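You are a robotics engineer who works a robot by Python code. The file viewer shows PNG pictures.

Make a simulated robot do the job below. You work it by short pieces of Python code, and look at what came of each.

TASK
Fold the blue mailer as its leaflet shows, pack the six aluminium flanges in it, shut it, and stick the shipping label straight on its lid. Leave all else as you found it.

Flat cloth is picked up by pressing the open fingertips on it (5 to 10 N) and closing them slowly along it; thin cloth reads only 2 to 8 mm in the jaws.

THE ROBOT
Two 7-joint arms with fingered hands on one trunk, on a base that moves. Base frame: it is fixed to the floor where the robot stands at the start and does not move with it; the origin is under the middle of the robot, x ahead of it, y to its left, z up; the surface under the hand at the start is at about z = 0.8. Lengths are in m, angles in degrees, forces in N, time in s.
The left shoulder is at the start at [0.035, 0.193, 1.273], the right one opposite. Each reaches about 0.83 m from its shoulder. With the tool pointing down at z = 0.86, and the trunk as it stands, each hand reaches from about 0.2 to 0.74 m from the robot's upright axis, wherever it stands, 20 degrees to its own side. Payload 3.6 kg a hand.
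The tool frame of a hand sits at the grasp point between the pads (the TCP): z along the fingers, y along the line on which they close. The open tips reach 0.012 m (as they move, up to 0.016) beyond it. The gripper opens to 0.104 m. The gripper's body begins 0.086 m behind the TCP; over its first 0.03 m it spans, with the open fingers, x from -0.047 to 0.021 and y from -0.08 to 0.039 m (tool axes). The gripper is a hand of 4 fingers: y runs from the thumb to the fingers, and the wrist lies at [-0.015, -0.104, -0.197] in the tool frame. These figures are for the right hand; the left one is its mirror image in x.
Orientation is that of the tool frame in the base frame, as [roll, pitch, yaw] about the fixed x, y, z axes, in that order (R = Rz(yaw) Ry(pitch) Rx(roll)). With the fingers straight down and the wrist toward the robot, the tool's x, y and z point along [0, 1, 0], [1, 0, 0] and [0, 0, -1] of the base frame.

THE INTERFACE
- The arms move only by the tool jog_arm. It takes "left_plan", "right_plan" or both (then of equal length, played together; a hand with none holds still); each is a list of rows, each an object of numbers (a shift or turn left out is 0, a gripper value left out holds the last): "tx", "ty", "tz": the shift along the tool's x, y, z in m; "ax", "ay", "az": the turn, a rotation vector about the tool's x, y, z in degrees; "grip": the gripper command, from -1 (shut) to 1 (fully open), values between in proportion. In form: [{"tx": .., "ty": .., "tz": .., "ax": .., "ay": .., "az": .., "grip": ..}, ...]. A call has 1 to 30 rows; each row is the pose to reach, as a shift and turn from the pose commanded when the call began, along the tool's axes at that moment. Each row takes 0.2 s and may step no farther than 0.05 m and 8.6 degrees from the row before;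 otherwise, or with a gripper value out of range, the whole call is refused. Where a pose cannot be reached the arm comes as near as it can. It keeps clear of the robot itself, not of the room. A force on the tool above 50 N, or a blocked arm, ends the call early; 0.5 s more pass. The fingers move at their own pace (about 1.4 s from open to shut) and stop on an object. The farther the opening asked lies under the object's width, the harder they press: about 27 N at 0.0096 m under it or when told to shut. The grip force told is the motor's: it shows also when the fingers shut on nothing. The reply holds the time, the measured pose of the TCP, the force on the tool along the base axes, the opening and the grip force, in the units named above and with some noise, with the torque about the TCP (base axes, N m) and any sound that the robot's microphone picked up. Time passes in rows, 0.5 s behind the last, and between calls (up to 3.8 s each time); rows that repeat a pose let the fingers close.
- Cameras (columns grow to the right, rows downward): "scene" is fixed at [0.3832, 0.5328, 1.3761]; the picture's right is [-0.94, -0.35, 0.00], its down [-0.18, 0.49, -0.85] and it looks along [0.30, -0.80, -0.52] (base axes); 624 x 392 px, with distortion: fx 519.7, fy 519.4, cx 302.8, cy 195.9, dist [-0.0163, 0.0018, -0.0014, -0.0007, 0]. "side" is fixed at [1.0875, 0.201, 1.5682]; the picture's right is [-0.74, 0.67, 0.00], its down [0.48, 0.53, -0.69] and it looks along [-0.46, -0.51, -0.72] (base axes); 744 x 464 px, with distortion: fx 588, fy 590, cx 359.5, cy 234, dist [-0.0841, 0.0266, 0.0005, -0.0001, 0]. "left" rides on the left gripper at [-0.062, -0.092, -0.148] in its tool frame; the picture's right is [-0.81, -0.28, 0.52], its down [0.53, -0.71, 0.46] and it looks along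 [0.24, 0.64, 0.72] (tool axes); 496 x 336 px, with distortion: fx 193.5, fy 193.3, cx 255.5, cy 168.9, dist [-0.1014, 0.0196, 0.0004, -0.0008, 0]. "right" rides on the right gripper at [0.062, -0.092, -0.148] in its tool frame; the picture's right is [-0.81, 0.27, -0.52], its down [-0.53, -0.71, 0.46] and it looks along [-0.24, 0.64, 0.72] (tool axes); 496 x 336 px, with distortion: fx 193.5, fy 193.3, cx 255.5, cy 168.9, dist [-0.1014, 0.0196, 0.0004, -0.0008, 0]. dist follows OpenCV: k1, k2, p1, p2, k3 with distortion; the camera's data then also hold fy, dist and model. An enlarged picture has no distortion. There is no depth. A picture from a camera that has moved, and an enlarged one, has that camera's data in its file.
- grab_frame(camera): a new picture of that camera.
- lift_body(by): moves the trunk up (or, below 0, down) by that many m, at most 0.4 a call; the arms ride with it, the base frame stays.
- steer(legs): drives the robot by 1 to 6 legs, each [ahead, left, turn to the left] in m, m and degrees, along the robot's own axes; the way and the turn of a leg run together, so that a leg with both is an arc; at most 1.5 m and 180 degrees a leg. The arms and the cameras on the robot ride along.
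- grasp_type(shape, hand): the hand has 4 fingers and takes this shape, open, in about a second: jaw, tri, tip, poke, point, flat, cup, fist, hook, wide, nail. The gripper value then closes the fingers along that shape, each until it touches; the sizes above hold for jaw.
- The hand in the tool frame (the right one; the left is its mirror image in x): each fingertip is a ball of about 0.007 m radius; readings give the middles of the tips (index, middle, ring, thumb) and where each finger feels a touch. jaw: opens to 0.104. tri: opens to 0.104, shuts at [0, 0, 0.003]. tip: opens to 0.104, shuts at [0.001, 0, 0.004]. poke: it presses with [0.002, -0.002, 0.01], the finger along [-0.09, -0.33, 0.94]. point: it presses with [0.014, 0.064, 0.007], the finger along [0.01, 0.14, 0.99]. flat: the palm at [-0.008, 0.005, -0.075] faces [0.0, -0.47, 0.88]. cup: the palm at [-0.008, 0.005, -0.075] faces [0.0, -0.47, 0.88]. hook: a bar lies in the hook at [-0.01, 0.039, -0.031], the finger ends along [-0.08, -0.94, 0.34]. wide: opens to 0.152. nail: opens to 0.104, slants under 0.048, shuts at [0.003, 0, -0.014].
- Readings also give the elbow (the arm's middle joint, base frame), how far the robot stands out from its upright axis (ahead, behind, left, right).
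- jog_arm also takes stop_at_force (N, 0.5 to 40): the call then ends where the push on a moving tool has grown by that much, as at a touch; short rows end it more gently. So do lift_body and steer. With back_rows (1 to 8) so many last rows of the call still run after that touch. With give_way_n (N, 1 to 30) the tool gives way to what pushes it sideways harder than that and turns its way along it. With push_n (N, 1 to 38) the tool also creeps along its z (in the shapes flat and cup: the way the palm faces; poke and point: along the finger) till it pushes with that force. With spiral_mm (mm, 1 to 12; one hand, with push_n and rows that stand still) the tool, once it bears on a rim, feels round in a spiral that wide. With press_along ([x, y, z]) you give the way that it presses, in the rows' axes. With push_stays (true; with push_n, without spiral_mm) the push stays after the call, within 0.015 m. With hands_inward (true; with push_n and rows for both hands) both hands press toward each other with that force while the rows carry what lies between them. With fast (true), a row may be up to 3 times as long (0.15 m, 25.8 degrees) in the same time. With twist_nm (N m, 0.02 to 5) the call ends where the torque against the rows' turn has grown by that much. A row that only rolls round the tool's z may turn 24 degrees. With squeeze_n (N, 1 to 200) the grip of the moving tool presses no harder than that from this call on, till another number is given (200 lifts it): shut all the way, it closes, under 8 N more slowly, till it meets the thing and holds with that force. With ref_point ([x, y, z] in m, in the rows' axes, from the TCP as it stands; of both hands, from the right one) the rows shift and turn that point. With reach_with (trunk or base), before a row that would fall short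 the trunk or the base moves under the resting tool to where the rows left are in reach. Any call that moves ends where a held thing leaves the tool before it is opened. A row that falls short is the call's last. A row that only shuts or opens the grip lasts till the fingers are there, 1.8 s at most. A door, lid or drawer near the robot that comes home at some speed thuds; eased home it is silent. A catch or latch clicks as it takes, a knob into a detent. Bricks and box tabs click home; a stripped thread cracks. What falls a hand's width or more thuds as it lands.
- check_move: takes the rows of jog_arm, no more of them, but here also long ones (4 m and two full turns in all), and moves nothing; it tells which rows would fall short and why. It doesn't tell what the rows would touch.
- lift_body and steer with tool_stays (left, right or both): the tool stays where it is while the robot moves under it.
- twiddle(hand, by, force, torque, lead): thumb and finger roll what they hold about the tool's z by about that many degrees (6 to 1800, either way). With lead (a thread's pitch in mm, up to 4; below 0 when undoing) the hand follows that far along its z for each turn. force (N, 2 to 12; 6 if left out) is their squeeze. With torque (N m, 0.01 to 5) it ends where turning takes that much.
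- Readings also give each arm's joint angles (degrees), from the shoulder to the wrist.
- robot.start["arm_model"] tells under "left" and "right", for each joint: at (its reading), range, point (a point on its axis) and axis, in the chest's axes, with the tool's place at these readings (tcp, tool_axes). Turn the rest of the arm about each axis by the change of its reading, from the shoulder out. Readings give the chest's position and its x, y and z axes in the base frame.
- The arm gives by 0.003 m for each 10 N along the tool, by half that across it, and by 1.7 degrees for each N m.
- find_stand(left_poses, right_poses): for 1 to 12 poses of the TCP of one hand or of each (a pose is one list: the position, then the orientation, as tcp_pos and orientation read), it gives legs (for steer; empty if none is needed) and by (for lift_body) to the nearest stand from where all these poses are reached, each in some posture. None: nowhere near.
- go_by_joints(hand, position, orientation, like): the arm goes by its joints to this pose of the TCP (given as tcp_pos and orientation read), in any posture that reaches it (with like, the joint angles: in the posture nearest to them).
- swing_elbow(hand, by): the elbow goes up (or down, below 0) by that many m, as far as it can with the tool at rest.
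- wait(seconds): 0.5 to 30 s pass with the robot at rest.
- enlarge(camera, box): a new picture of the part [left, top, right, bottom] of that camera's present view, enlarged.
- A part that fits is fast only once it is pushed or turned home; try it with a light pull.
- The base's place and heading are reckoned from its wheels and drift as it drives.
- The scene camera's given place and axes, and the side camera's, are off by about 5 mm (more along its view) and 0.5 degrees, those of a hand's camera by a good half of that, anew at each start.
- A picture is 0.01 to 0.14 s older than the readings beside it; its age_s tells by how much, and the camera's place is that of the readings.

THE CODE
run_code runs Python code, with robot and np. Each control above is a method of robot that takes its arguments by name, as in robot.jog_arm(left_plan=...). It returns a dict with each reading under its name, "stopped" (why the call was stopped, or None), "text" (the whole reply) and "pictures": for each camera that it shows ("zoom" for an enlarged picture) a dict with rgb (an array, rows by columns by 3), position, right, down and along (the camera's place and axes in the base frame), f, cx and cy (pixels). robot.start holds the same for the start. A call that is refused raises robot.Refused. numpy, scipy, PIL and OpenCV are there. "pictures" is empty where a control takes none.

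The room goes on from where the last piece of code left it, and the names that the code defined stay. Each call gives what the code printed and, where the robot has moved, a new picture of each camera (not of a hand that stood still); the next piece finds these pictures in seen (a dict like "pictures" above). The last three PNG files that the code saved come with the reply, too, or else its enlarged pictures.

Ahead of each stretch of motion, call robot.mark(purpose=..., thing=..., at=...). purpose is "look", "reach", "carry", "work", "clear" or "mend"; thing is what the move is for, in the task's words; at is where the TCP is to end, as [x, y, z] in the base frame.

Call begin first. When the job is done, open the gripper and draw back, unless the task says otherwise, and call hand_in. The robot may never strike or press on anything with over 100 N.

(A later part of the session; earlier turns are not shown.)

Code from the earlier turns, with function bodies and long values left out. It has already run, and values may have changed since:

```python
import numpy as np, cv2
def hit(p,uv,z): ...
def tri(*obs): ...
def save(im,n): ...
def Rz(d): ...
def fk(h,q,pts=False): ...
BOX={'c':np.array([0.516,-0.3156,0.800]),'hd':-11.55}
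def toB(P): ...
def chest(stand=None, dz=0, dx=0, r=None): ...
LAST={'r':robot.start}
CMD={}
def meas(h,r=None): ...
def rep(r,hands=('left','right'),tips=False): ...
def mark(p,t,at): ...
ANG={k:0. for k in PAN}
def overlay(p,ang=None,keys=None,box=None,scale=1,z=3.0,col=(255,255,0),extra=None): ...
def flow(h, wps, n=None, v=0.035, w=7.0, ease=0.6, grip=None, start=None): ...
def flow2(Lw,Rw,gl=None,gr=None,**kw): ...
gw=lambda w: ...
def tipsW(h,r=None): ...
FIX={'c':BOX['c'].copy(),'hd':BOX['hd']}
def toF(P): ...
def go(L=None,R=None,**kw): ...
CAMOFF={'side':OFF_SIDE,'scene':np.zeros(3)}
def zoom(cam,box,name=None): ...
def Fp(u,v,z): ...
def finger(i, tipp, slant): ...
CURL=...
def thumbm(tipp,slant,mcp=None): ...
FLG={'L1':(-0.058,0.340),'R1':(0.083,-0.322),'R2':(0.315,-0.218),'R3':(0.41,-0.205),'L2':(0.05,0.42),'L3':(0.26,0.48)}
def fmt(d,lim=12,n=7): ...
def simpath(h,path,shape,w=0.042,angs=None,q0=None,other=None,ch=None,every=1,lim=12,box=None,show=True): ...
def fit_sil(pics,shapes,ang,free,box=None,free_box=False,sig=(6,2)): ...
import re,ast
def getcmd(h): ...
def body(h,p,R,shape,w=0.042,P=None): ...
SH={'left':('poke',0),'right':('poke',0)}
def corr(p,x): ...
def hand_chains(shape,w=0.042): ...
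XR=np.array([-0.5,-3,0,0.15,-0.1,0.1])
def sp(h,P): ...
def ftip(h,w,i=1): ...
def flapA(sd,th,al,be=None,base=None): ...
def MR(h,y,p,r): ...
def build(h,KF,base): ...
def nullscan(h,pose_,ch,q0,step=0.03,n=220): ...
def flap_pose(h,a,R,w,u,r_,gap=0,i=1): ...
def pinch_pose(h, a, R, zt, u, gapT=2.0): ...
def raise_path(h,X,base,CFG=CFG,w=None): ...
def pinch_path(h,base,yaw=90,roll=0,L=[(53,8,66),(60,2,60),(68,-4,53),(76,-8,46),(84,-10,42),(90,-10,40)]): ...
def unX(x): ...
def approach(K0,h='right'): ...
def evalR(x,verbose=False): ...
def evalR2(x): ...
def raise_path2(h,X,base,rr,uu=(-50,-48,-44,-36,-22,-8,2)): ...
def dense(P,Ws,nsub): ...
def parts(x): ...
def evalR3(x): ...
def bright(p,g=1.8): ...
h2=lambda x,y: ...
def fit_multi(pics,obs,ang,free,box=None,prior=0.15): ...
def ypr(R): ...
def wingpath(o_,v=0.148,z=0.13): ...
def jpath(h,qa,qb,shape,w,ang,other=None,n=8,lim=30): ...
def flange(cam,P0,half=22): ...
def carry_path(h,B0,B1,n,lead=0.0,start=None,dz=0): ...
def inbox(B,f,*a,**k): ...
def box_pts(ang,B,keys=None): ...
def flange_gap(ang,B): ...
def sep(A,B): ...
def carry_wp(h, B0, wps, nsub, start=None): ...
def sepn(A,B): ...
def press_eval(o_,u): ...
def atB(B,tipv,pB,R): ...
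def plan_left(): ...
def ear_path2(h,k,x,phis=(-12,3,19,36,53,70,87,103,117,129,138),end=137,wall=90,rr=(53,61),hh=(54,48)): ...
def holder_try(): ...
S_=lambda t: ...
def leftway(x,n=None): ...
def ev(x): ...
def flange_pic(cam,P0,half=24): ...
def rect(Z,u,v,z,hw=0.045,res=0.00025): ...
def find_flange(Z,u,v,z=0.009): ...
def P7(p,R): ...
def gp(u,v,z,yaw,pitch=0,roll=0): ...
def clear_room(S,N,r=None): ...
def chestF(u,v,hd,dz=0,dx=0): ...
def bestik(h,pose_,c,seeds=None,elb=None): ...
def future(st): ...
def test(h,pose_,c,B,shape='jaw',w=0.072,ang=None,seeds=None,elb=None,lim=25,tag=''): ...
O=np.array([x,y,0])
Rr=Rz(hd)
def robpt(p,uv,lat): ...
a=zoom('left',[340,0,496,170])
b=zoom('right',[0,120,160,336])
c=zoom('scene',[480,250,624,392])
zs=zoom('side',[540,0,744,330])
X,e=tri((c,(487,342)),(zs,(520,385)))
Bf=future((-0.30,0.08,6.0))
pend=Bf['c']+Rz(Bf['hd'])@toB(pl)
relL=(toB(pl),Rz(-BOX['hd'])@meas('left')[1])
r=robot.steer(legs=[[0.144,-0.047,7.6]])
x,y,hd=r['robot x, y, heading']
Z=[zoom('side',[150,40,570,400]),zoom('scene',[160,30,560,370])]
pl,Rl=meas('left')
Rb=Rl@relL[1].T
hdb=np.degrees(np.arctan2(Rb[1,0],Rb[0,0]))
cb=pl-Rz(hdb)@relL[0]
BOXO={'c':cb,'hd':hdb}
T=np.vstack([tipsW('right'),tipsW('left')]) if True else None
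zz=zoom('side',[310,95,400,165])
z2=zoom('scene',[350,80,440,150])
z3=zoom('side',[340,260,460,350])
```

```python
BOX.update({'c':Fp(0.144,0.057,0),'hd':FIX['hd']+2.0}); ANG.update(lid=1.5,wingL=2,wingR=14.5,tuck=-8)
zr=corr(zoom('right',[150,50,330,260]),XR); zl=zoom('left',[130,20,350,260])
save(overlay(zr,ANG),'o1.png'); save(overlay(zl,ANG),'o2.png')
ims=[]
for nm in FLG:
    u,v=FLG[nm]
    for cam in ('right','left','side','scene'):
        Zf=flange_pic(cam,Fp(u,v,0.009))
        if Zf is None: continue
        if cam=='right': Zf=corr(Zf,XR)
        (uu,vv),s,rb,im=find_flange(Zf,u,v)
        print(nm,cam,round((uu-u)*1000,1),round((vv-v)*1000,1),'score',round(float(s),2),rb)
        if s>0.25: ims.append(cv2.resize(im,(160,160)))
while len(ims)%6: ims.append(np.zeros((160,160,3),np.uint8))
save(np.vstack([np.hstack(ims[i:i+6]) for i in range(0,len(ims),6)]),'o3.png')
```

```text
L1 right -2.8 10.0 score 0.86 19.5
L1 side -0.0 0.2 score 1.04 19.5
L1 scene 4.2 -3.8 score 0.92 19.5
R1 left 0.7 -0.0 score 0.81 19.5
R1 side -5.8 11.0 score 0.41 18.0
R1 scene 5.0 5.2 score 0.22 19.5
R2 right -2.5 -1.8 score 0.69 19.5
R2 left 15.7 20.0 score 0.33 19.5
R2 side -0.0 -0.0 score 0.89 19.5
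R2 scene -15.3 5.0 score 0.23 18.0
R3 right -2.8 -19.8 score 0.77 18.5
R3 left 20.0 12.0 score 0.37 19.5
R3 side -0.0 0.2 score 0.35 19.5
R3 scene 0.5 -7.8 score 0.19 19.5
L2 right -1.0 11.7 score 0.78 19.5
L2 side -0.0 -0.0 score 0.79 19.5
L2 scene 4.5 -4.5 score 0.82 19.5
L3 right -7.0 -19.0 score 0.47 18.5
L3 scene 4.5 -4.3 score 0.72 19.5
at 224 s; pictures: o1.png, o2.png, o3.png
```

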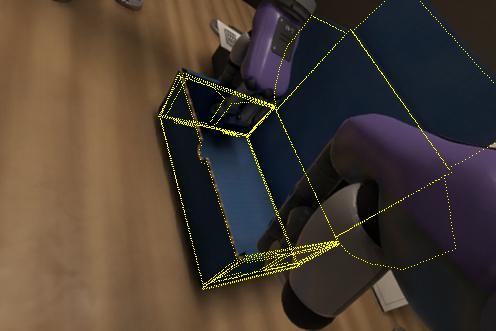

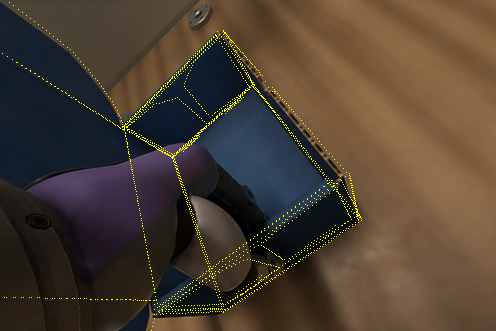

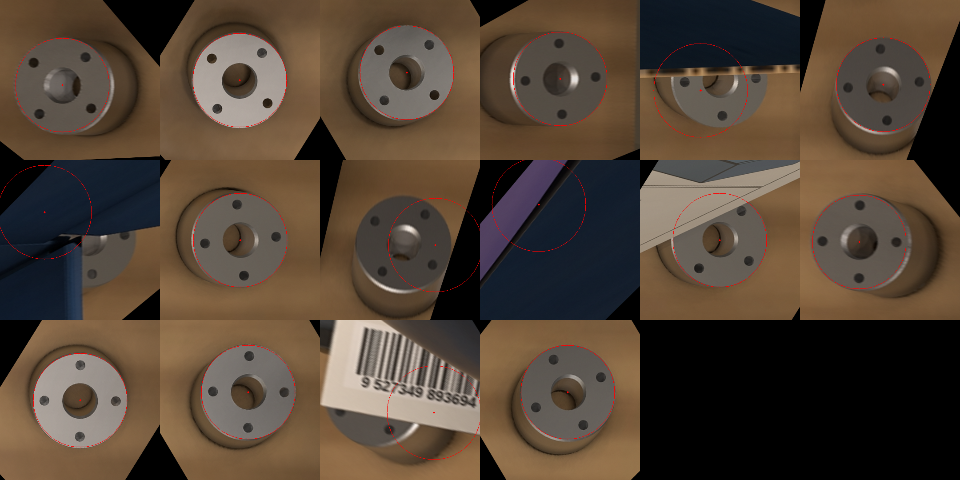

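```python
zb=zoom('right',[180,70,270,140])
p,R=CMD['left']
mark('clear','blue mailer',p)
r=go([(p,R,gw(0.034))]*2); rep(r,('left',),tips=True); SH['left']=('jaw',0.034)
za=zoom('right',[180,70,270,140]); zl=zoom('left',[190,120,340,240])
save(np.vstack([bright(zb,2.5) if isinstance(bright(zb,2.5),np.ndarray) else bright(zb,2.5)['rgb'],bright(za,2.5) if isinstance(bright(za,2.5),np.ndarray) else bright(za,2.5)['rgb']]),'o1.png')
x=bright(zl,2.5); save(x if isinstance(x,np.ndarray) else x['rgb'],'o2.png')
```

```text
t 226.3 stopped: None
  left tcpB [ -8.2 116.   45.5] F [ 0.1 -0.1 -0.3] w 0.0334 ff 0.1 elbowB [-0.235  0.33   0.234] q [  51   19  -43   84 -121   86  122]
    tipsB [[-15.1, 94.4, 37.2], [1.1, 92.5, 36.6], [16.8, 90.6, 41.7], [-6.2, 141.5, 47.7]]
   | left_mean force: [0.09, 0.02, 0.34]
   | right_mean force: [0.15, -0.05, -0.1]
   | left joints allow a turn about the tool's z of: [320.0, -50.0]
t 226.3 stopped: None
  left tcpB [ -8.2 116.   45.5] F [ 0.1 -0.1 -0.3] w 0.0334 ff 0.1 elbowB [-0.235  0.33   0.234] q [  51   19  -43   84 -121   86  122]
    tipsB [[-15.1, 94.4, 37.2], [1.1, 92.5, 36.6], [16.8, 90.6, 41.7], [-6.2, 141.5, 47.7]]
   | left_mean force: [0.09, 0.02, 0.34]
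   | right_mean force: [0.15, -0.05, -0.1]
   | left joints allow a turn about the tool's z of: [320.0, -50.0]
at 226 s; pictures: scene, left, side, o1.png, o2.png
```

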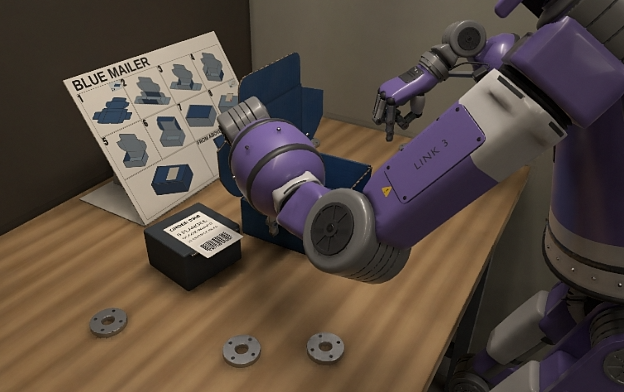

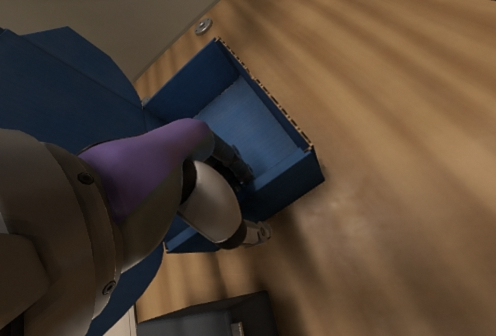

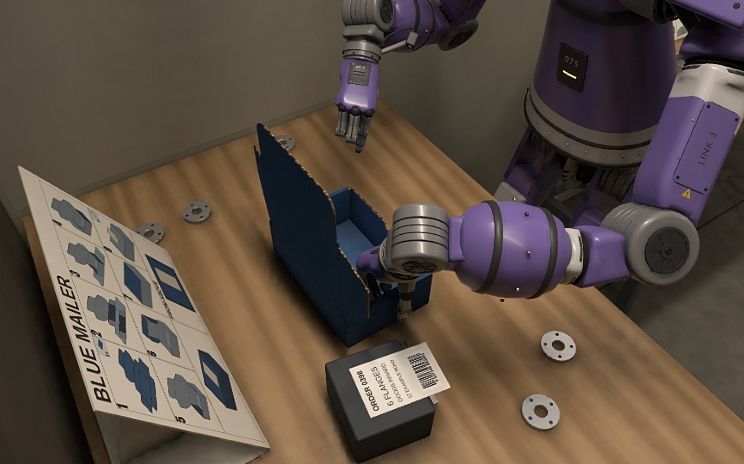

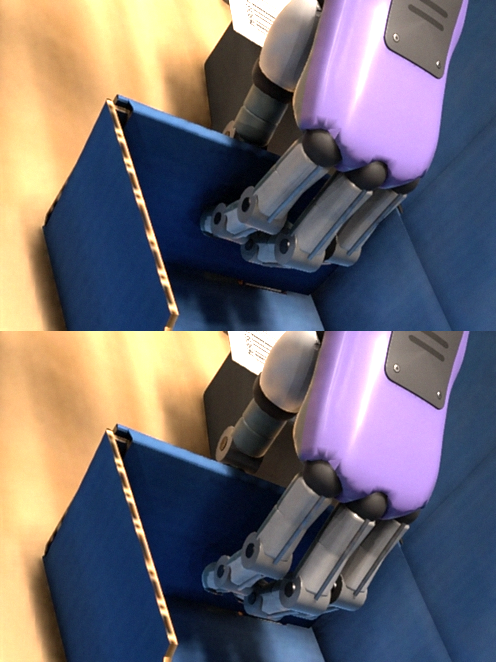

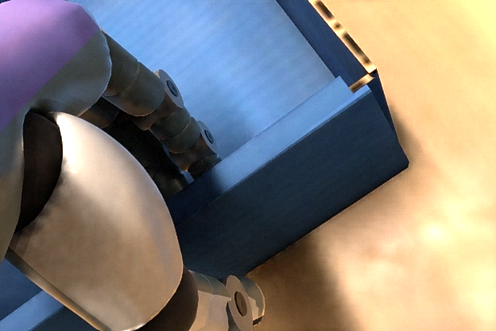

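```python
FLG0=dict(FLG); FLG={k:(u-0.0015,v) for k,(u,v) in FLG0.items()}
ch=chest(r=LAST['r'])
p,R=CMD['left']; print(toF(p),ypr(R) if 'ypr' in globals() else '')
LO=flow('left',[(p+[0,0,0.052],R),(Fp(0.085,0.235,0.125),Rz(8)@R),(Fp(0.02,0.29,0.135),Rz(20)@R)],v=0.04,grip=gw(0.034))
o=simpath('left',LO,'jaw',0.034,lim=22)
qa=o[-1][0]
for y in (0,-20):
    tgt=gp(*FLG['L1'],0.06,y); e,qb,P=bestik('left',tgt,ch,elb=Fp(-0.36,0.52,0.28)); print('L',y,e,qb.round(0))
    jpath('left',qa,qb,'jaw',0.072,ANG)
qr=np.array(LAST['r']['right_joint angles'])
tgt=gp(*FLG['R1'],0.06,-20); e,qbr,P=bestik('right',tgt,ch,elb=Fp(-0.30,-0.26,0.22)); print('R',e,qbr.round(0))
jpath('right',qr,qbr,'poke',0,ANG)
```

```text
[0.1326 0.1738 0.0463] [-94.0658 -10.2999  -0.2033]
0 [  52   19  -42   87 -120   88  123] e0 elb [-98 383 240] inL/index2:9 inL/middle2:10 inL/ring2:12 feL/index2:12 sideL/thumb3:13 spL/thumb3:14 beL/middle2:14
1 [  54   20  -41   90 -119   91  126] e0 elb [-93 386 246] inL/index2:10 inL/middle2:11 spL/index2:11 spL/middle2:12 inL/ring2:14 spL/ring2:15 sideL/index2:17
2 [  53   21  -40   94 -118   93  130] e0 elb [-97 396 248] spL/middle2:16 inL/middle2:16 spL/index2:17 inL/index2:17 sideL/middle2:19 spL/ring2:20 sideL/index2:20
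3 [  49   27  -36  103 -116   94  134] e0 elb [-122  425  246] 
4 [  44   33  -32  110 -115   94  137] e0 elb [-151  452  246] 
5 [  39   38  -28  117 -114   93  142] e0 elb [-179  473  249] 
6 [  34   42  -24  122 -113   91  145] e0 elb [-204  490  253] 
7 [  31   45  -21  125 -113   90  147] e0 elb [-222  500  257] 
L 0 4.697236310670603e-06 [-22.  51.  -5. 140.  11. -56.  41.]
[  31   45  -21  125 -113   90  147] [-116.  237.  135.] elb [-222.  500.  257.] 
[ 24  46 -19 126 -97  72 133] [-126.  165.  158.] elb [-248.  501.  253.] 
[ 17  47 -17 128 -82  53 120] [-125.  118.  205.] elb [-273.  502.  252.] 
[ 11  47 -15 130 -66  35 107] [-105.  109.  254.] elb [-298.  503.  253.] 
[  4  48 -13 132 -51  17  94] [-73. 134. 278.] elb [-323.  504.  258.] 
[ -2  49 -11 134 -36  -1  80] [-47. 183. 261.] elb [-346.  506.  265.] 
[ -9  50  -9 136 -20 -20  67] [-49. 237. 204.] elb [-368.  507.  274.] 
[-16  51  -7 138  -5 -38  54] [-95. 279. 127.] elb [-388.  508.  286.] 
[-22  51  -5 140  11 -56  41] [-187.  302.   60.] elb [-406.  510.  300.] 
L -20 5.351860774181003e-06 [-24.  54.   2. 135.  33. -47.  11.]
[  31   45  -21  125 -113   90  147] [-116.  237.  135.] elb [-222.  500.  257.] 
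[ 24  46 -18 126 -95  73 130] [-130.  168.  160.] elb [-249.  502.  254.] 
[ 17  47 -15 127 -76  56 113] [-129.  125.  211.] elb [-275.  505.  254.] 
[ 10  48 -12 129 -58  39  96] [-106.  120.  262.] elb [-301.  507.  257.] 
[  3  49  -9 130 -40  22  79] [-70. 152. 285.] elb [-325.  510.  264.] 
[ -4  50  -7 131 -22   4  62] [-41. 205. 263.] elb [-348.  512.  273.] 
[-11  51  -4 133  -3 -13  45] [-44. 257. 200.] elb [-369.  515.  284.] 
[-17  53  -1 134  15 -30  28] [-94. 291. 122.] elb [-388.  517.  298.] 
[-24  54   2 135  33 -47  11] [-187.  302.   60.] elb [-405.  520.  313.] 
R 1.1578928114132655e-05 [ 28.  92. -60. 117.  11. -41. 102.]
[  -5   28   13  140 -126   75  150] [-108. -130.  145.] elb [-298. -263.  208.] 
[   0   36    4  137 -109   61  144] [-105.  -56.  179.] elb [-269. -293.  224.] 
[  4  44  -6 135 -92  46 138] [-112.  -11.  211.] elb [-242. -321.  246.] wall/elbow:22
[  8  52 -15 132 -75  32 132] [-108.    6.  232.] elb [-220. -345.  273.] wall/elbow:-2
[ 12  60 -24 129 -58  17 126] [-84.  -4. 230.] elb [-202. -366.  306.] wall/elbow:-23
[ 16  68 -33 126 -40   3 120] [-49. -44. 199.] elb [-191. -384.  342.] wall/elbow:-41 wall/forearm:11
[ 20  76 -42 123 -23 -12 114] [ -22. -122.  146.] elb [-185. -398.  381.] wall/elbow:-55 wall/forearm:-8 wall/upper:25
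[ 24  84 -51 120  -6 -26 108] [ -27. -237.   91.] elb [-186. -408.  422.] wall/elbow:-65 wall/forearm:-25 wall/upper:18
[ 28  92 -60 117  11 -41 102] [ -80. -376.   60.] elb [-195. -413.  463.] wall/elbow:-70 wall/forearm:-41 wall/upper:14
at 226 s; pictures: none, as the robot has not moved
```

```python
tgt=gp(*FLG['R1'],0.06,-20)
ns=nullscan('right',tgt,ch,[-8,34,16,108,22,-55,27],step=0.05,n=30)
for i,q,el,mg in ns[::4]:
    P=fk('right',q,True)[2]@ch[1].T+ch[0]; S,N=body('right',tgt[0],tgt[1],'jaw',0.072,P); print(i,q.round(0).astype(int),el.round(0),round(mg),fmt({k:v for k,v in clear_room(S,N).items() if k[0]=='wall'},30))
tgt=gp(*FLG['L1'],0.06,-15)
ns=nullscan('left',tgt,ch,[-20,57,-11,127,22,-37,22],step=0.05,n=30)
for i,q,el,mg in ns[::4]: print(i,q.round(0).astype(int),el.round(0),round(mg))
```

```text
-29 [-43  82  18 117  17 -43  87] [-229. -414.  429.] 23 wall/elbow:-71 wall/forearm:-41 wall/upper:14 wall/ring1:29 wall/ring0:29
-25 [-36  77  14 117  19 -45  80] [-244. -411.  411.] 27 wall/elbow:-68 wall/forearm:-39 wall/upper:16 wall/ring1:29 wall/ring0:29
-21 [-31  71  13 117  21 -47  72] [-262. -405.  388.] 27 wall/elbow:-62 wall/forearm:-34 wall/upper:20 wall/ring1:29 wall/ring0:29
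-17 [-27  65  14 117  23 -50  64] [-278. -395.  363.] 27 wall/elbow:-52 wall/forearm:-26 wall/upper:27 wall/ring1:29 wall/ring0:29
-13 [-24  59  15 117  25 -52  56] [-292. -382.  336.] 27 wall/elbow:-39 wall/forearm:-15 wall/ring1:29 wall/ring0:29
-9 [-20  53  17 117  26 -55  48] [-303. -365.  309.] 27 wall/elbow:-22 wall/forearm:-1 wall/ring1:29 wall/ring0:29
-5 [-17  46  19 117  26 -59  40] [-311. -344.  282.] 27 wall/elbow:-1 wall/forearm:13 wall/ring1:29 wall/ring0:29
-1 [-14  40  22 117  26 -62  32] [-315. -319.  256.] 27 wall/forearm:22 wall/elbow:24 wall/ring1:29 wall/ring0:29
2 [-11  35  24 117  25 -64  26] [-315. -300.  238.] 27 wall/ring1:29 wall/ring0:29
6 [ -8  28  27 117  24 -68  19] [-311. -271.  216.] 27 wall/ring1:29 wall/ring0:29
10 [ -4  22  30 117  23 -71  11] [-303. -241.  197.] 27 wall/ring1:29 wall/ring0:29
14 [  0  16  34 117  21 -74   4] [-291. -211.  182.] 27 wall/ring1:29 wall/ring0:29
18 [  4  10  38 117  19 -76  -3] [-276. -181.  170.] 27 wall/ring1:29 wall/ring0:29
22 [  9   5  42 117  17 -78 -11] [-257. -152.  163.] 27 wall/ring1:29 wall/ring0:29
26 [ 14   0  47 117  14 -80 -18] [-235. -124.  159.] 23 wall/ring1:29 wall/ring0:29
-29 [ 10  83 -48 137   2 -39  67] [-301.  587.  413.] 7
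-25 [  2  82 -40 137   3 -39  65] [-306.  585.  409.] 7
-21 [ -5  81 -32 137   5 -39  62] [-314.  584.  403.] 7
-17 [-12  79 -24 137   7 -40  58] [-324.  581.  396.] 7
-13 [-17  76 -17 137  10 -40  52] [-337.  575.  385.] 7
-9 [-21  71 -11 137  14 -41  45] [-353.  567.  371.] 7
-5 [-23  66  -7 137  18 -43  38] [-370.  556.  354.] 7
-1 [-24  61  -3 137  22 -45  29] [-387.  541.  336.] 7
2 [-24  56   0 137  25 -47  23] [-399.  528.  321.] 7
6 [-24  50   2 137  29 -50  15] [-413.  507.  301.] 7
10 [-23  43   5 137  31 -53   8] [-425.  482.  281.] 7
14 [-22  37   8 137  33 -57   0] [-434.  454.  260.] 7
18 [-21  30  11 137  35 -61  -7] [-438.  423.  241.] 7
22 [-19  23  14 137  35 -66 -14] [-438.  390.  223.] 7
26 [-17  15  17 137  36 -70 -21] [-433.  356.  208.] 7
at 226 s; pictures: none, as the robot has not moved
```

```python
tR=gp(FLG['R1'][0]-0.012,FLG['R1'][1]+0.03,0.075,-18); e,qR,P=bestik('right',tR,ch,seeds=[[-4,24,24,117,22,-70,16]]); print(e,qR.round(0),(toF(P[3])*1000).round(0))
jpath('right',qr,qR,'jaw',0.104,ANG)
tL=gp(FLG['L1'][0]+0.004,FLG['L1'][1]-0.004,0.065,-15); e,qL,P=bestik('left',tL,ch,seeds=[[-24,50,2,137,29,-50,15]]); print(e,qL.round(0),(toF(P[3])*1000).round(0))
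mark('clear','blue mailer',LO[-1][0])
r=go(LO); rep(r,('left',))
mark('reach','flange',tL[0])
r=robot.grasp_type(shape='tri',hand='left'); rep(r,('left',)); print(r['left_fingertips'])
try:
    r=robot.go_by_joints(hand='left',position=P7(*tL)[:3],orientation=P7(*tL)[3:],like=[float(x) for x in qL]); rep(r,('left',)); CMD['left']=tL
except robot.Refused as e: print('REFUSED',e)
print(toF(meas('left')[0]),LAST['r']['chest position'])
```

```text
2.194997277515412e-07 [ -8.  24.  27. 124.  22. -73.  17.] [-320. -251.  206.]
[  -5   28   13  140 -126   75  150] [-108. -130.  145.] elb [-298. -263.  208.] 
[  -5   28   15  138 -108   57  133] [-73. -90. 207.] elb [-300. -262.  207.] 
[ -5  27  16 136 -89  38 117] [-38. -93. 280.] elb [-303. -260.  207.] 
[ -6  27  18 134 -71  20 100] [  -4. -144.  338.] elb [-306. -259.  207.] 
[ -6  26  20 132 -52   1  83] [  22. -228.  352.] elb [-308. -257.  207.] 
[ -7  25  22 130 -33 -17  67] [  32. -313.  314.] elb [-311. -255.  206.] 
[ -7  25  24 128 -15 -36  50] [  16. -369.  235.] elb [-314. -254.  206.] 
[ -7  24  26 126   4 -54  33] [ -26. -378.  144.] elb [-317. -252.  206.] wall/ring2:26 wall/ring1:28
[ -8  24  27 124  22 -73  17] [ -91. -345.   75.] elb [-320. -251.  206.] 
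1.1484447300440841e-07 [-22.  50.   2. 137.  28. -52.  16.] [-409.  506.  297.]
t 228.5 stopped: None
  left tcpB [-117.8  235.7  135.3] F [ 0.1 -0.9  0. ] w 0.0334 ff 0.0 elbowB [-0.352  0.458  0.259] q [  31   46  -22  125 -112   90  147]
    tipsB [[-116.9, 213.0, 127.0], [-101.1, 216.8, 126.4], [-85.7, 220.4, 131.5], [-124.6, 260.4, 137.4]]
   | left joints allow a turn about the tool's z of: [340.0, -50.0]
t 228.5 stopped: None
  left tcpB [-117.8  235.7  135.3] F [ 0.1 -0.9  0. ] w 0.0334 ff 0.0 elbowB [-0.352  0.458  0.259] q [  31   46  -22  125 -112   90  147]
   | left joints allow a turn about the tool's z of: [340.0, -50.0]
t 229.4 stopped: None
  left tcpB [-117.8  235.8  135.4] F [ 0.5  0.4 -1.4] w 0.0972 ff 0.1 elbowB [-0.348  0.457  0.262] q [  31   46  -22  125 -112   90  147]
[[-0.0098, 0.0584, 0.0031], [0.0091, 0.0583, 0.0045], [0.0252, -0.0072, -0.0514], [0.0001, -0.0599, 0.0028]]
t 232.7 stopped: None
  left tcpB [-184.2  297.7   65.3] F [ 0.4 -0.4  0.7] w 0.0981 ff 0.1 elbowB [-0.538  0.469  0.298] q [-22  50   2 138  28 -52  16]
[-0.0505  0.3481  0.0653] [0.2595, -0.1838, 1.2773]
at 233 s; pictures: scene, left, side
```

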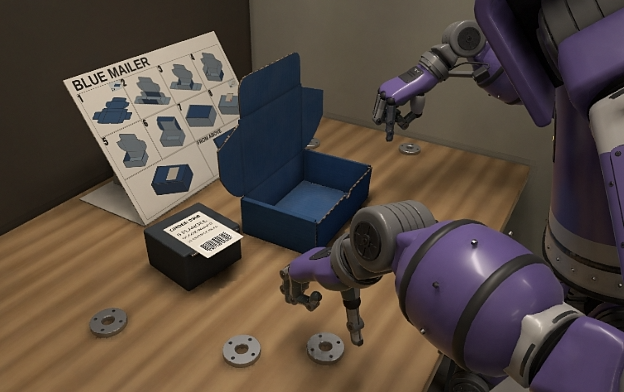

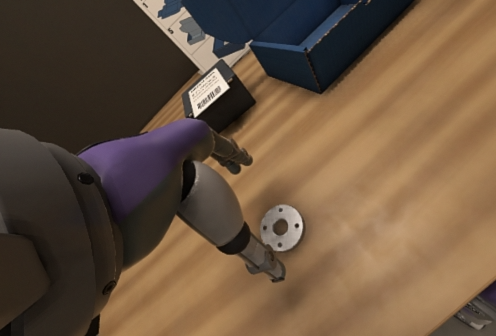

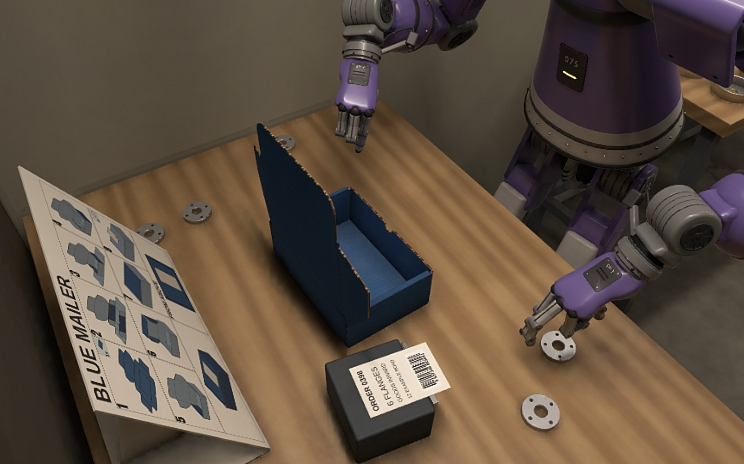

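```python
SH['left']=('jaw',0.098)
ch=chest(r=LAST['r']); qr=np.array(LAST['r']['right_joint angles'])
def fkw(h,q,c=None):
    c=c or ch; a,b=fk(h,q); return c[1]@a+c[0],c[1]@b
def dev(h,qa,qb):
    A=fkw(h,qa)[0];B=fkw(h,qb)[0]; d=B-A; out=[]
    for s in np.linspace(0,1,21):
        P=fkw(h,qa+(qb-qa)*s)[0]; t=np.clip((P-A)@d/(d@d),0,1); out.append(np.linalg.norm(P-A-t*d))
    return max(out)
for s in (0.62,0.68,0.72,0.76,1): 
    qm=qr+(qR-qr)*s; print(s,qm.round(0),round(dev('right',qr,qm),3),(toF(fkw('right',qm)[0])*1000).round(0))
print(CURL)
Zf=flange_pic('left',Fp(*FLG['L1'],0.009)); (uu,vv),s,rb,im=find_flange(Zf,*FLG['L1']); print((uu-FLG['L1'][0])*1000,(vv-FLG['L1'][1])*1000,s,rb); save(im,'o1.png')
Z=[zoom('side',[200,100,500,360]),zoom('scene',[190,40,420,260])]
a3,bx3=fit_sil(Z[:1],SH,ANG,['lid','wingL','wingR','tuck','front'],free_box=True)
save(overlay(Z[1],ANG),'o2.png')
```

```text
0.62 [ -7.  25.  22. 130. -34. -16.  67.] 0.135 [ 187. -252.  317.]
0.68 [ -7.  25.  23. 130. -25. -25.  59.] 0.158 [ 184. -285.  283.]
0.72 [ -7.  25.  23. 129. -19. -31.  54.] 0.173 [ 179. -302.  256.]
0.76 [ -7.  25.  24. 128. -13. -37.  49.] 0.189 [ 171. -314.  227.]
1 [ -8.  24.  27. 124.  22. -73.  17.] 0.264 [  65. -291.   75.]
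[[(array([-11.,  29., -80.]), 10), (array([-10.,  38., -31.]), 9), (array([-10.,  12., -29.]), 8.3), (array([ -9.,  -4., -47.]), 7.3)], [(array([-29.,  26., -83.]), 10), (array([-27.,  32., -35.]), 9), (array([-26.,   6., -35.]), 8.3), (array([-25.,  -7., -55.]), 7.3)]]
-1.500000000000043 1.7499999999999738 0.86757785 19.5
sil {'lid': 0.4, 'wingL': 2.0, 'wingR': 13.6, 'tuck': -5.9, 'front': 89.4} box [145.8  58.5   0. ] 1.55
at 233 s; pictures: o1.png, o2.png
```

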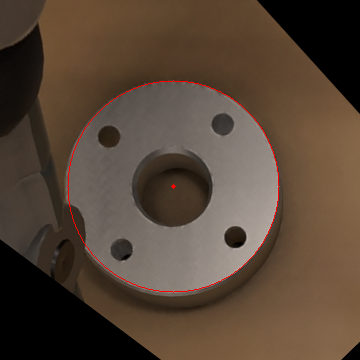

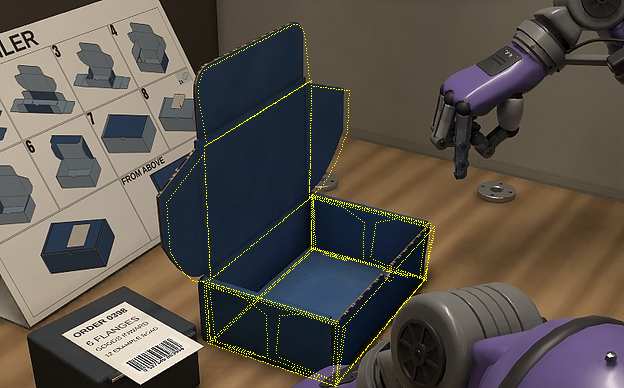

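```python
_hc_old=hand_chains
def hand_chains(shape,w=0.042):
    if shape=='tri':
        y=w*500+7.3; sl=5+(59-y)*0.35
        return [finger(0,(9.5,y,3.5),sl),finger(1,(-9,y,4.5),sl),CURL[1],thumbm((0,-y,2.5),-19+(59-y)*0.7)]
    return _hc_old(shape,w)
FLG['L1']=(FLG['L1'][0]-0.0012,FLG['L1'][1]+0.0014)
qm=qr+(qR-qr)*0.68; qm[1]=23; pm=fkw('right',qm)
tR=gp(FLG['R1'][0]-0.004,FLG['R1'][1]+0.008,0.06,-20)
qR2=bestik('right',tR,ch,seeds=[[-6,24,27,120,22,-70,16]])[1]
wp=[fkw('right',qm+(qR2-qm)*s) for s in (0.33,0.66)]
wp=[(p+Rz(FIX['hd'])@np.array([-0.01,0.025,0]),R) for p,R in wp]+[tR]
RP=flow('right',wp,start=pm,v=0.04,grip=gw(0.072))
o=simpath('right',RP,'tri',0.08,q0=qm,lim=35)
jpath('right',qr,qm,'tri',0.098,ANG,lim=30)
```

```text
0 [ -8  24  22 130 -24 -29  59] e0 elb [-319 -248  204] 
1 [ -9  25  21 130 -22 -34  58] e0 elb [-323 -254  209] 
2 [-10  26  20 130 -20 -40  57] e0 elb [-325 -260  213] 
3 [-11  29  19 130 -15 -46  55] e0 elb [-327 -271  220] 
4 [-13  32  19 128  -9 -51  54] e0 elb [-328 -286  232] 
5 [-14  35  18 127  -3 -56  52] e0 elb [-326 -301  243] 
6 [-16  40  18 125   6 -57  50] e0 elb [-324 -319  259] wall/elbow:24
7 [-18  44  18 122  14 -57  48] e0 elb [-320 -335  274] wall/elbow:8 wall/forearm:29
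8 [-19  47  18 120  20 -58  46] e0 elb [-315 -346  286] wall/elbow:-3 wall/forearm:18
9 [-19  49  18 119  25 -58  45] e0 elb [-311 -352  294] wall/elbow:-9 wall/forearm:11
[  -4   28   13  140 -126   75  150] [-107. -130.  146.] elb [-297. -263.  207.] 
[  -5   28   14  139 -114   62  139] [-84. -98. 185.] elb [-299. -261.  207.] 
[  -5   27   15  138 -101   50  127] [-60. -84. 234.] elb [-302. -259.  206.] 
[ -5  26  17 136 -88  37 116] [-37. -94. 284.] elb [-304. -256.  205.] 
[ -6  26  18 135 -76  25 105] [ -13. -126.  325.] elb [-306. -254.  204.] 
[ -6  25  19 134 -63  12  93] [   7. -176.  349.] elb [-308. -252.  203.] 
[ -6  24  20 132 -50   0  82] [  23. -236.  348.] elb [-311. -249.  203.] 
[ -7  24  22 131 -38 -13  71] [  29. -295.  322.] elb [-313. -247.  202.] 
[ -7  23  23 130 -25 -25  59] [  25. -342.  275.] elb [-315. -244.  201.]
at 233 s; pictures: none, as the robot has not moved
```

```python
tR=gp(FLG['R1'][0]-0.006,FLG['R1'][1]+0.016,0.062,-20)
qR2=bestik('right',tR,ch,seeds=[[-3,20,31,119,22,-72,9]])[1]; print(qR2.round(0),dev('right',qm,qR2))
jpath('right',qm,qR2,'tri',0.098,ANG,lim=30,n=6)
mark('reach','flange',tR[0])
r=robot.grasp_type(shape='tri',hand='right'); print(r['right_fingertips'])
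try:
    r=robot.go_by_joints(hand='right',position=P7(*pm)[:3],orientation=P7(*pm)[3:],like=[float(x) for x in qm]); rep(r,('right',))
    r=robot.go_by_joints(hand='right',position=P7(*tR)[:3],orientation=P7(*tR)[3:],like=[float(x) for x in qR2]); rep(r,('right',)); CMD['right']=tR
except robot.Refused as e: print('REFUSED',e)
print(toF(meas('right')[0]),toF(LAST['r']['right_elbow']))
Zf=corr(flange_pic('right',Fp(*FLG['R1'],0.009)),XR); (uu,vv),s,rb,im=find_flange(Zf,*FLG['R1']); print((uu-FLG['R1'][0])*1000,(vv-FLG['R1'][1])*1000,s,rb); save(im,'o1.png')
```

```text
[ -4.  18.  30. 121.  20. -73.  10.] 0.0463337549339381
[ -7  23  23 130 -25 -25  59] [  25. -342.  275.] elb [-315. -244.  201.] 
[ -6  22  24 128 -18 -33  51] [  17. -369.  238.] elb [-314. -241.  199.] 
[ -6  21  25 127 -10 -41  43] [   4. -386.  198.] elb [-313. -237.  197.] 
[ -5  21  27 125  -2 -49  35] [ -14. -393.  158.] elb [-311. -234.  195.] wall/middle2:28 wall/ring0:29 wall/ring1:29
[ -5  20  28 124   5 -57  27] [ -36. -390.  120.] elb [-310. -231.  193.] wall/ring0:29 wall/ring1:29 wall/middle2:30
[ -4  19  29 122  13 -65  18] [ -60. -378.   88.] elb [-308. -227.  191.] 
[ -4  18  30 121  20 -73  10] [ -86. -360.   62.] elb [-307. -224.  189.] 
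[[0.0078, 0.0556, 0.0039], [-0.0091, 0.0508, 0.0045], [-0.0249, -0.007, -0.0554], [0.0001, -0.0569, 0.0019]]
t 236.4 stopped: None
  right tcpB [  25.  -344.1  274.2] F [ 1.2 -0.2  1. ] w 0.1019 ff 0.1 elbowB [-0.471 -0.29   0.203] q [ -7  24  22 129 -27 -26  63]
t 238.1 stopped: None
  right tcpB [ -85.1 -360.1   63. ] F [0.3 0.  0.3] w 0.1019 ff 0.1 elbowB [-0.462 -0.27   0.191] q [ -4  19  30 120  21 -72  11]
[ 0.0715 -0.3058  0.063 ] [-0.3081 -0.2286  0.1908]
-0.5000000000000421 -1.5000000000000568 0.64645326 19.5
at 238 s; pictures: scene, right, side, o1.png
```

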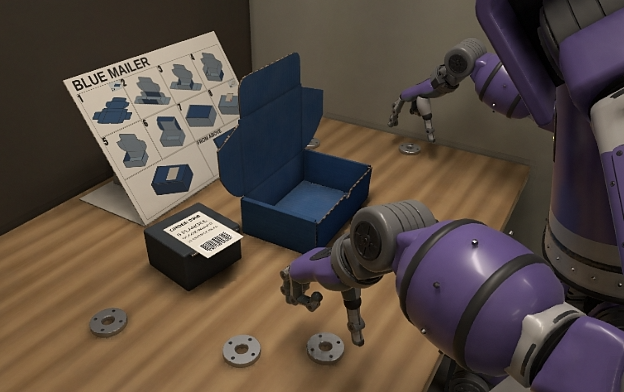

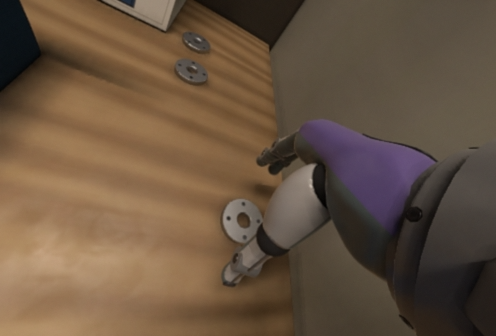

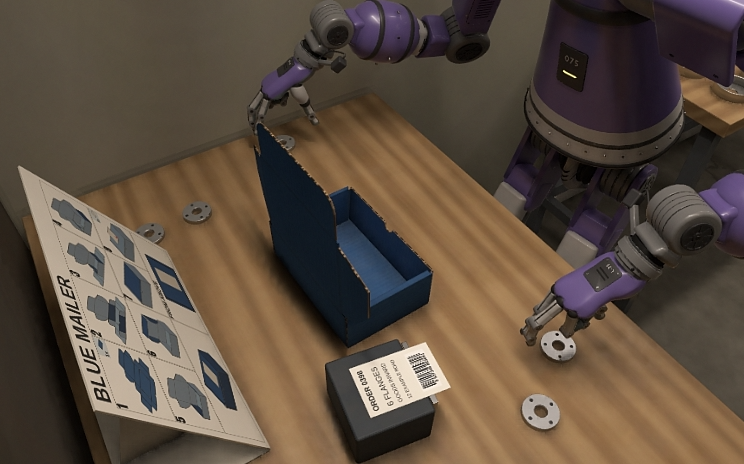

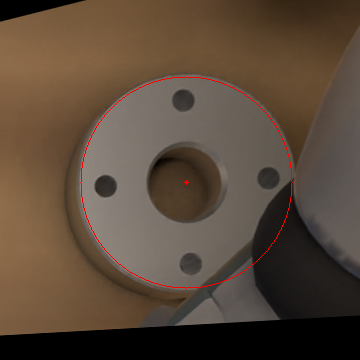

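```python
FLG['R1']=(FLG['R1'][0]-0.0005,FLG['R1'][1]-0.0012)
for h in ('left','right'):
    print(h,getcmd(h),LAST['r'][h+'_fingertips'])
    for w in (0.1,0.072,0.053):
        t=robot.check_move(**{h+'_plan':[{'tx':0.0,'grip':gw(w)}]})['text']
        m=re.search(h+r' fingertips at the last pose.*?: (\[\[.*?\]\])',t); F=np.array(ast.literal_eval(m.group(1)))
        print(w,(((F-CMD[h][0])@CMD[h][1])*1000).round(1).tolist())
print(t)
```

```text
left [ 0.9667  0.48   -0.125 ] [[-0.0098, 0.0594, 0.0033], [0.01, 0.0592, 0.0038], [0.0247, -0.0071, -0.0548], [0.0001, -0.0599, 0.0028]]
0.1 [[-8.7, 59.2, 3.3], [8.7, 58.7, 4.3], [25.1, -7.6, -54.7], [-0.1, -58.7, 2.3]]
0.072 [[-8.7, 59.2, 3.3], [8.7, 58.7, 4.3], [25.1, -7.6, -54.7], [-0.1, -58.7, 2.3]]
0.053 [[-8.7, 59.2, 3.3], [8.7, 58.7, 4.3], [25.1, -7.6, -54.7], [-0.1, -58.7, 2.3]]
right [-0.2327  0.6325 -1.125 ] [[0.0081, 0.0588, 0.0023], [-0.0084, 0.0588, 0.0042], [-0.0249, -0.007, -0.0554], [0.0001, -0.06, 0.0024]]
0.1 [[8.9, 59.1, 2.9], [-8.6, 58.8, 3.9], [-24.9, -6.9, -55.1], [-0.5, -60.4, 1.9]]
0.072 [[8.9, 59.1, 2.9], [-8.6, 58.8, 3.9], [-24.9, -6.9, -55.1], [-0.5, -60.4, 1.9]]
0.053 [[8.9, 59.1, 2.9], [-8.6, 58.8, 3.9], [-24.9, -6.9, -55.1], [-0.5, -60.4, 1.9]]
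every row is in reach
right fingertips at the last pose, as now bent (base frame): [[0.593, -0.653, 0.859], [0.584, -0.668, 0.858], [0.519, -0.649, 0.917], [0.485, -0.601, 0.86]]
at 238 s; pictures: scene, side
```

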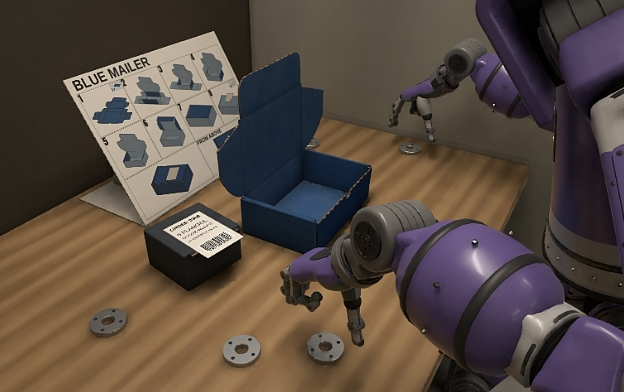

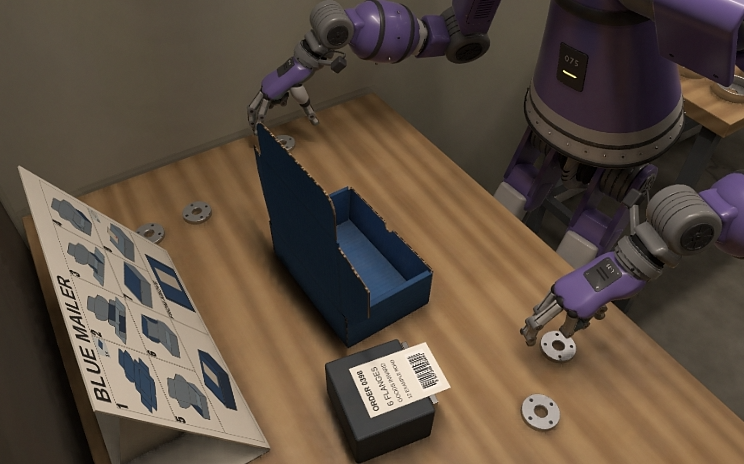

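```python
PITCH=1.2
def pickpose(nm,yaw,z=0.0115): return gp(*FLG[nm],z,yaw,PITCH)
gL=pickpose('L1',-15); gR=pickpose('R1',-20)
up=lambda P,d:(P[0]+[0,0,d],P[1])
L,Rr=flow2([up(gL,0.018),gL],[up(gR,0.018),gR],gl=gw(0.072),gr=gw(0.072),v=0.014)
print(len(L))
mark('reach','flanges',gL[0])
r=go(L,Rr); rep(r)
for h in ('left','right'): print(h,r[h+'_fingertips'],(toF(tipsW(h))*1000).round(1).tolist())
print(FLG)
```

```text
5
t 239.3 stopped: None
  left tcpB [-187.8  302.9   11.3] F [-0.2  0.5  3.6] w 0.072 ff 0.2 elbowB [-0.547  0.452  0.281] q [-22  46  -3 128  25 -42  12]
    tipsB [[-148.9, 281.5, 8.7], [-143.4, 298.4, 7.6], [-188.3, 328.9, 65.9], [-229.9, 315.9, 8.0]]
  right tcpB [ -80.3 -377.    12.6] F [ 0.7 -0.4  0.9] w 0.0694 ff 0.2 elbowB [-0.461 -0.264  0.188] q [ -4  18  29 110  21 -61   8]
    tipsB [[-37.7, -383.9, 9.3], [-43.2, -402.0, 9.7], [-97.4, -397.2, 67.7], [-119.7, -360.2, 8.5]]
   | left_touch: [-, -, -, [-0.0041, -0.0496, 0.0119]]
   | right_touch: [-, -, -, [0.0046, -0.0481, 0.0107]]
   | left joints allow a turn about the tool's z of: [260.0, -60.0]
   | right joints allow a turn about the tool's z of: [220.0, -200.0]
t 239.3 stopped: None
  left tcpB [-187.8  302.9   11.3] F [-0.2  0.5  3.6] w 0.072 ff 0.2 elbowB [-0.547  0.452  0.281] q [-22  46  -3 128  25 -42  12]
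  right tcpB [ -80.3 -377.    12.6] F [ 0.7 -0.4  0.9] w 0.0694 ff 0.2 elbowB [-0.461 -0.264  0.188] q [ -4  18  29 110  21 -61   8]
   | left_touch: [-, -, -, [-0.0041, -0.0496, 0.0119]]
   | right_touch: [-, -, -, [0.0046, -0.0481, 0.0107]]
   | left joints allow a turn about the tool's z of: [260.0, -60.0]
   | right joints allow a turn about the tool's z of: [220.0, -200.0]
left [[-0.0092, 0.0434, 0.0034], [0.0086, 0.0437, 0.0044], [0.0247, -0.0071, -0.0548], [0.0003, -0.0441, 0.0025]] [[-14.6, 333.1, 8.7], [-9.7, 350.2, 7.6], [-55.7, 379.2, 65.9], [-96.7, 364.7, 8.0]]
right [[0.0095, 0.042, 0.0043], [-0.0093, 0.0437, 0.0038], [-0.0249, -0.007, -0.0554], [0.0007, -0.0429, 0.0031]] [[119.7, -328.0, 9.3], [114.9, -346.3, 9.7], [60.5, -343.4, 67.7], [36.9, -307.2, 8.5]]
{'L1': (np.float64(-0.054739618426644786), np.float64(0.3541091935300788)), 'R1': (np.float64(0.07649999999999996), np.float64(-0.32245)), 'R2': (np.float64(0.30724999999999997), np.float64(-0.21975000000000006)), 'R3': (np.float64(0.40224999999999994), np.float64(-0.21175000000000005)), 'L2': (np.float64(0.04599999999999996), np.float64(0.41874999999999996)), 'L3': (np.float64(0.25275), np.float64(0.47705))}
at 239 s; pictures: scene, right, left, side
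```

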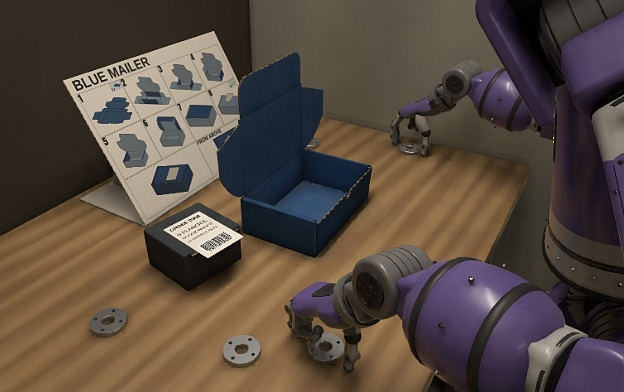

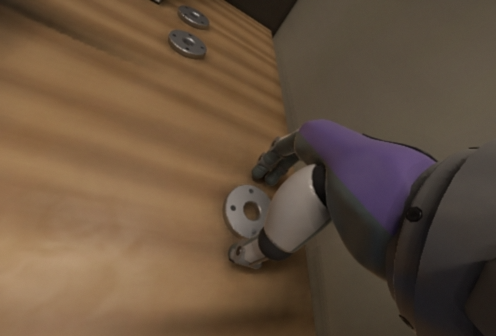

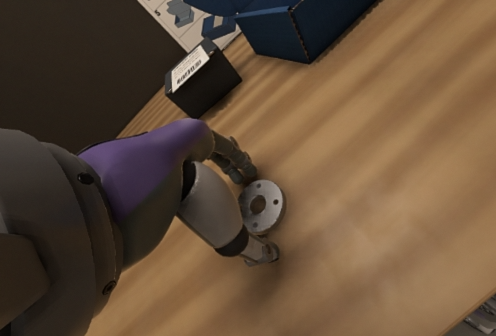

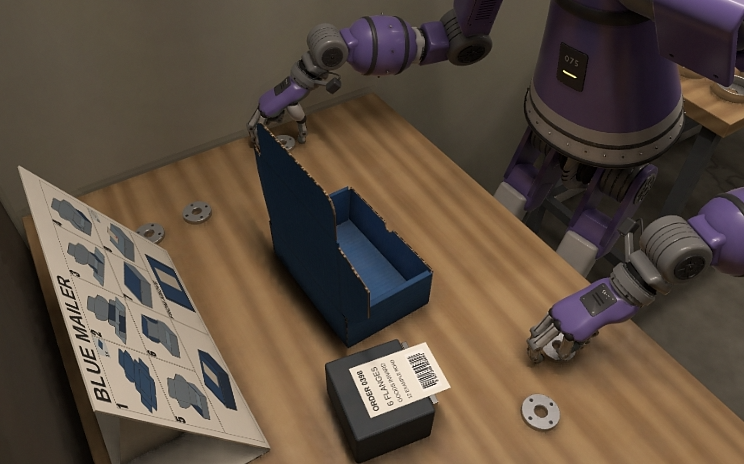

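```python
PITCH=0.3
gL=gp(*FLG['L1'],0.0118,-15,0.5); gR=gp(*FLG['R1'],0.0108,-20,0.1)
mark('reach','flanges',gL[0])
r=go([(gL[0],gL[1],-1)]*2,[(gR[0],gR[1],-1)]*2,squeeze_n=10); rep(r)
for h in ('left','right'): print(h,r[h+'_fingertips'],(toF(tipsW(h))*1000).round(1).tolist())
a=zoom('left',[215,150,315,270]); b=zoom('right',[200,150,300,270])
```

```text
t 240.2 stopped: None
  left tcpB [-188.3  303.    11.2] F [ 0.1 -0.7  0.2] w 0.0549 ff 0.1 elbowB [-0.544  0.454  0.284] q [-22  46  -4 128  25 -43  12]
    tipsB [[-157.3, 284.1, 7.5], [-153.2, 301.7, 7.6], [-188.2, 328.8, 66.0], [-220.4, 312.7, 8.2]]
  right tcpB [ -80.7 -376.7   12.1] F [-1.  -0.2  3.1] w 0.0542 ff 0.1 elbowB [-0.459 -0.265  0.188] q [ -3  19  28 110  21 -62   8]
    tipsB [[-47.9, -381.0, 8.1], [-51.3, -397.5, 9.4], [-96.8, -397.2, 67.4], [-112.4, -364.0, 8.6]]
   | left_touch: [-, [0.0126, 0.0326, 0.0122], -, -]
   | right_touch: [[0.0134, 0.0338, 0.0119], [-0.0128, 0.0336, 0.0119], -, [0.004, -0.0367, 0.0113]]
   | left joints allow a turn about the tool's z of: [260.0, -60.0]
   | right joints allow a turn about the tool's z of: [220.0, -200.0]
t 240.2 stopped: None
  left tcpB [-188.3  303.    11.2] F [ 0.1 -0.7  0.2] w 0.0549 ff 0.1 elbowB [-0.544  0.454  0.284] q [-22  46  -4 128  25 -43  12]
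  right tcpB [ -80.7 -376.7   12.1] F [-1.  -0.2  3.1] w 0.0542 ff 0.1 elbowB [-0.459 -0.265  0.188] q [ -3  19  28 110  21 -62   8]
   | left_touch: [-, [0.0126, 0.0326, 0.0122], -, -]
   | right_touch: [[0.0134, 0.0338, 0.0119], [-0.0128, 0.0336, 0.0119], -, [0.004, -0.0367, 0.0113]]
   | left joints allow a turn about the tool's z of: [260.0, -60.0]
   | right joints allow a turn about the tool's z of: [220.0, -200.0]
left [[-0.0091, 0.0351, 0.0039], [0.0089, 0.034, 0.0038], [0.0247, -0.0071, -0.0548], [0.0, -0.0335, 0.0028]] [[-23.1, 335.4, 7.5], [-19.6, 353.1, 7.6], [-55.6, 379.0, 66.0], [-87.1, 361.8, 8.2]]
right [[0.0083, 0.032, 0.0041], [-0.0082, 0.035, 0.0028], [-0.0249, -0.007, -0.0554], [-0.0001, -0.0341, 0.0034]] [[109.4, -325.5, 8.1], [106.6, -342.0, 9.4], [61.2, -343.3, 67.4], [44.4, -310.7, 8.6]]
at 240 s; pictures: scene, right, left, side, 670_zoom.png, 671_zoom.png
```

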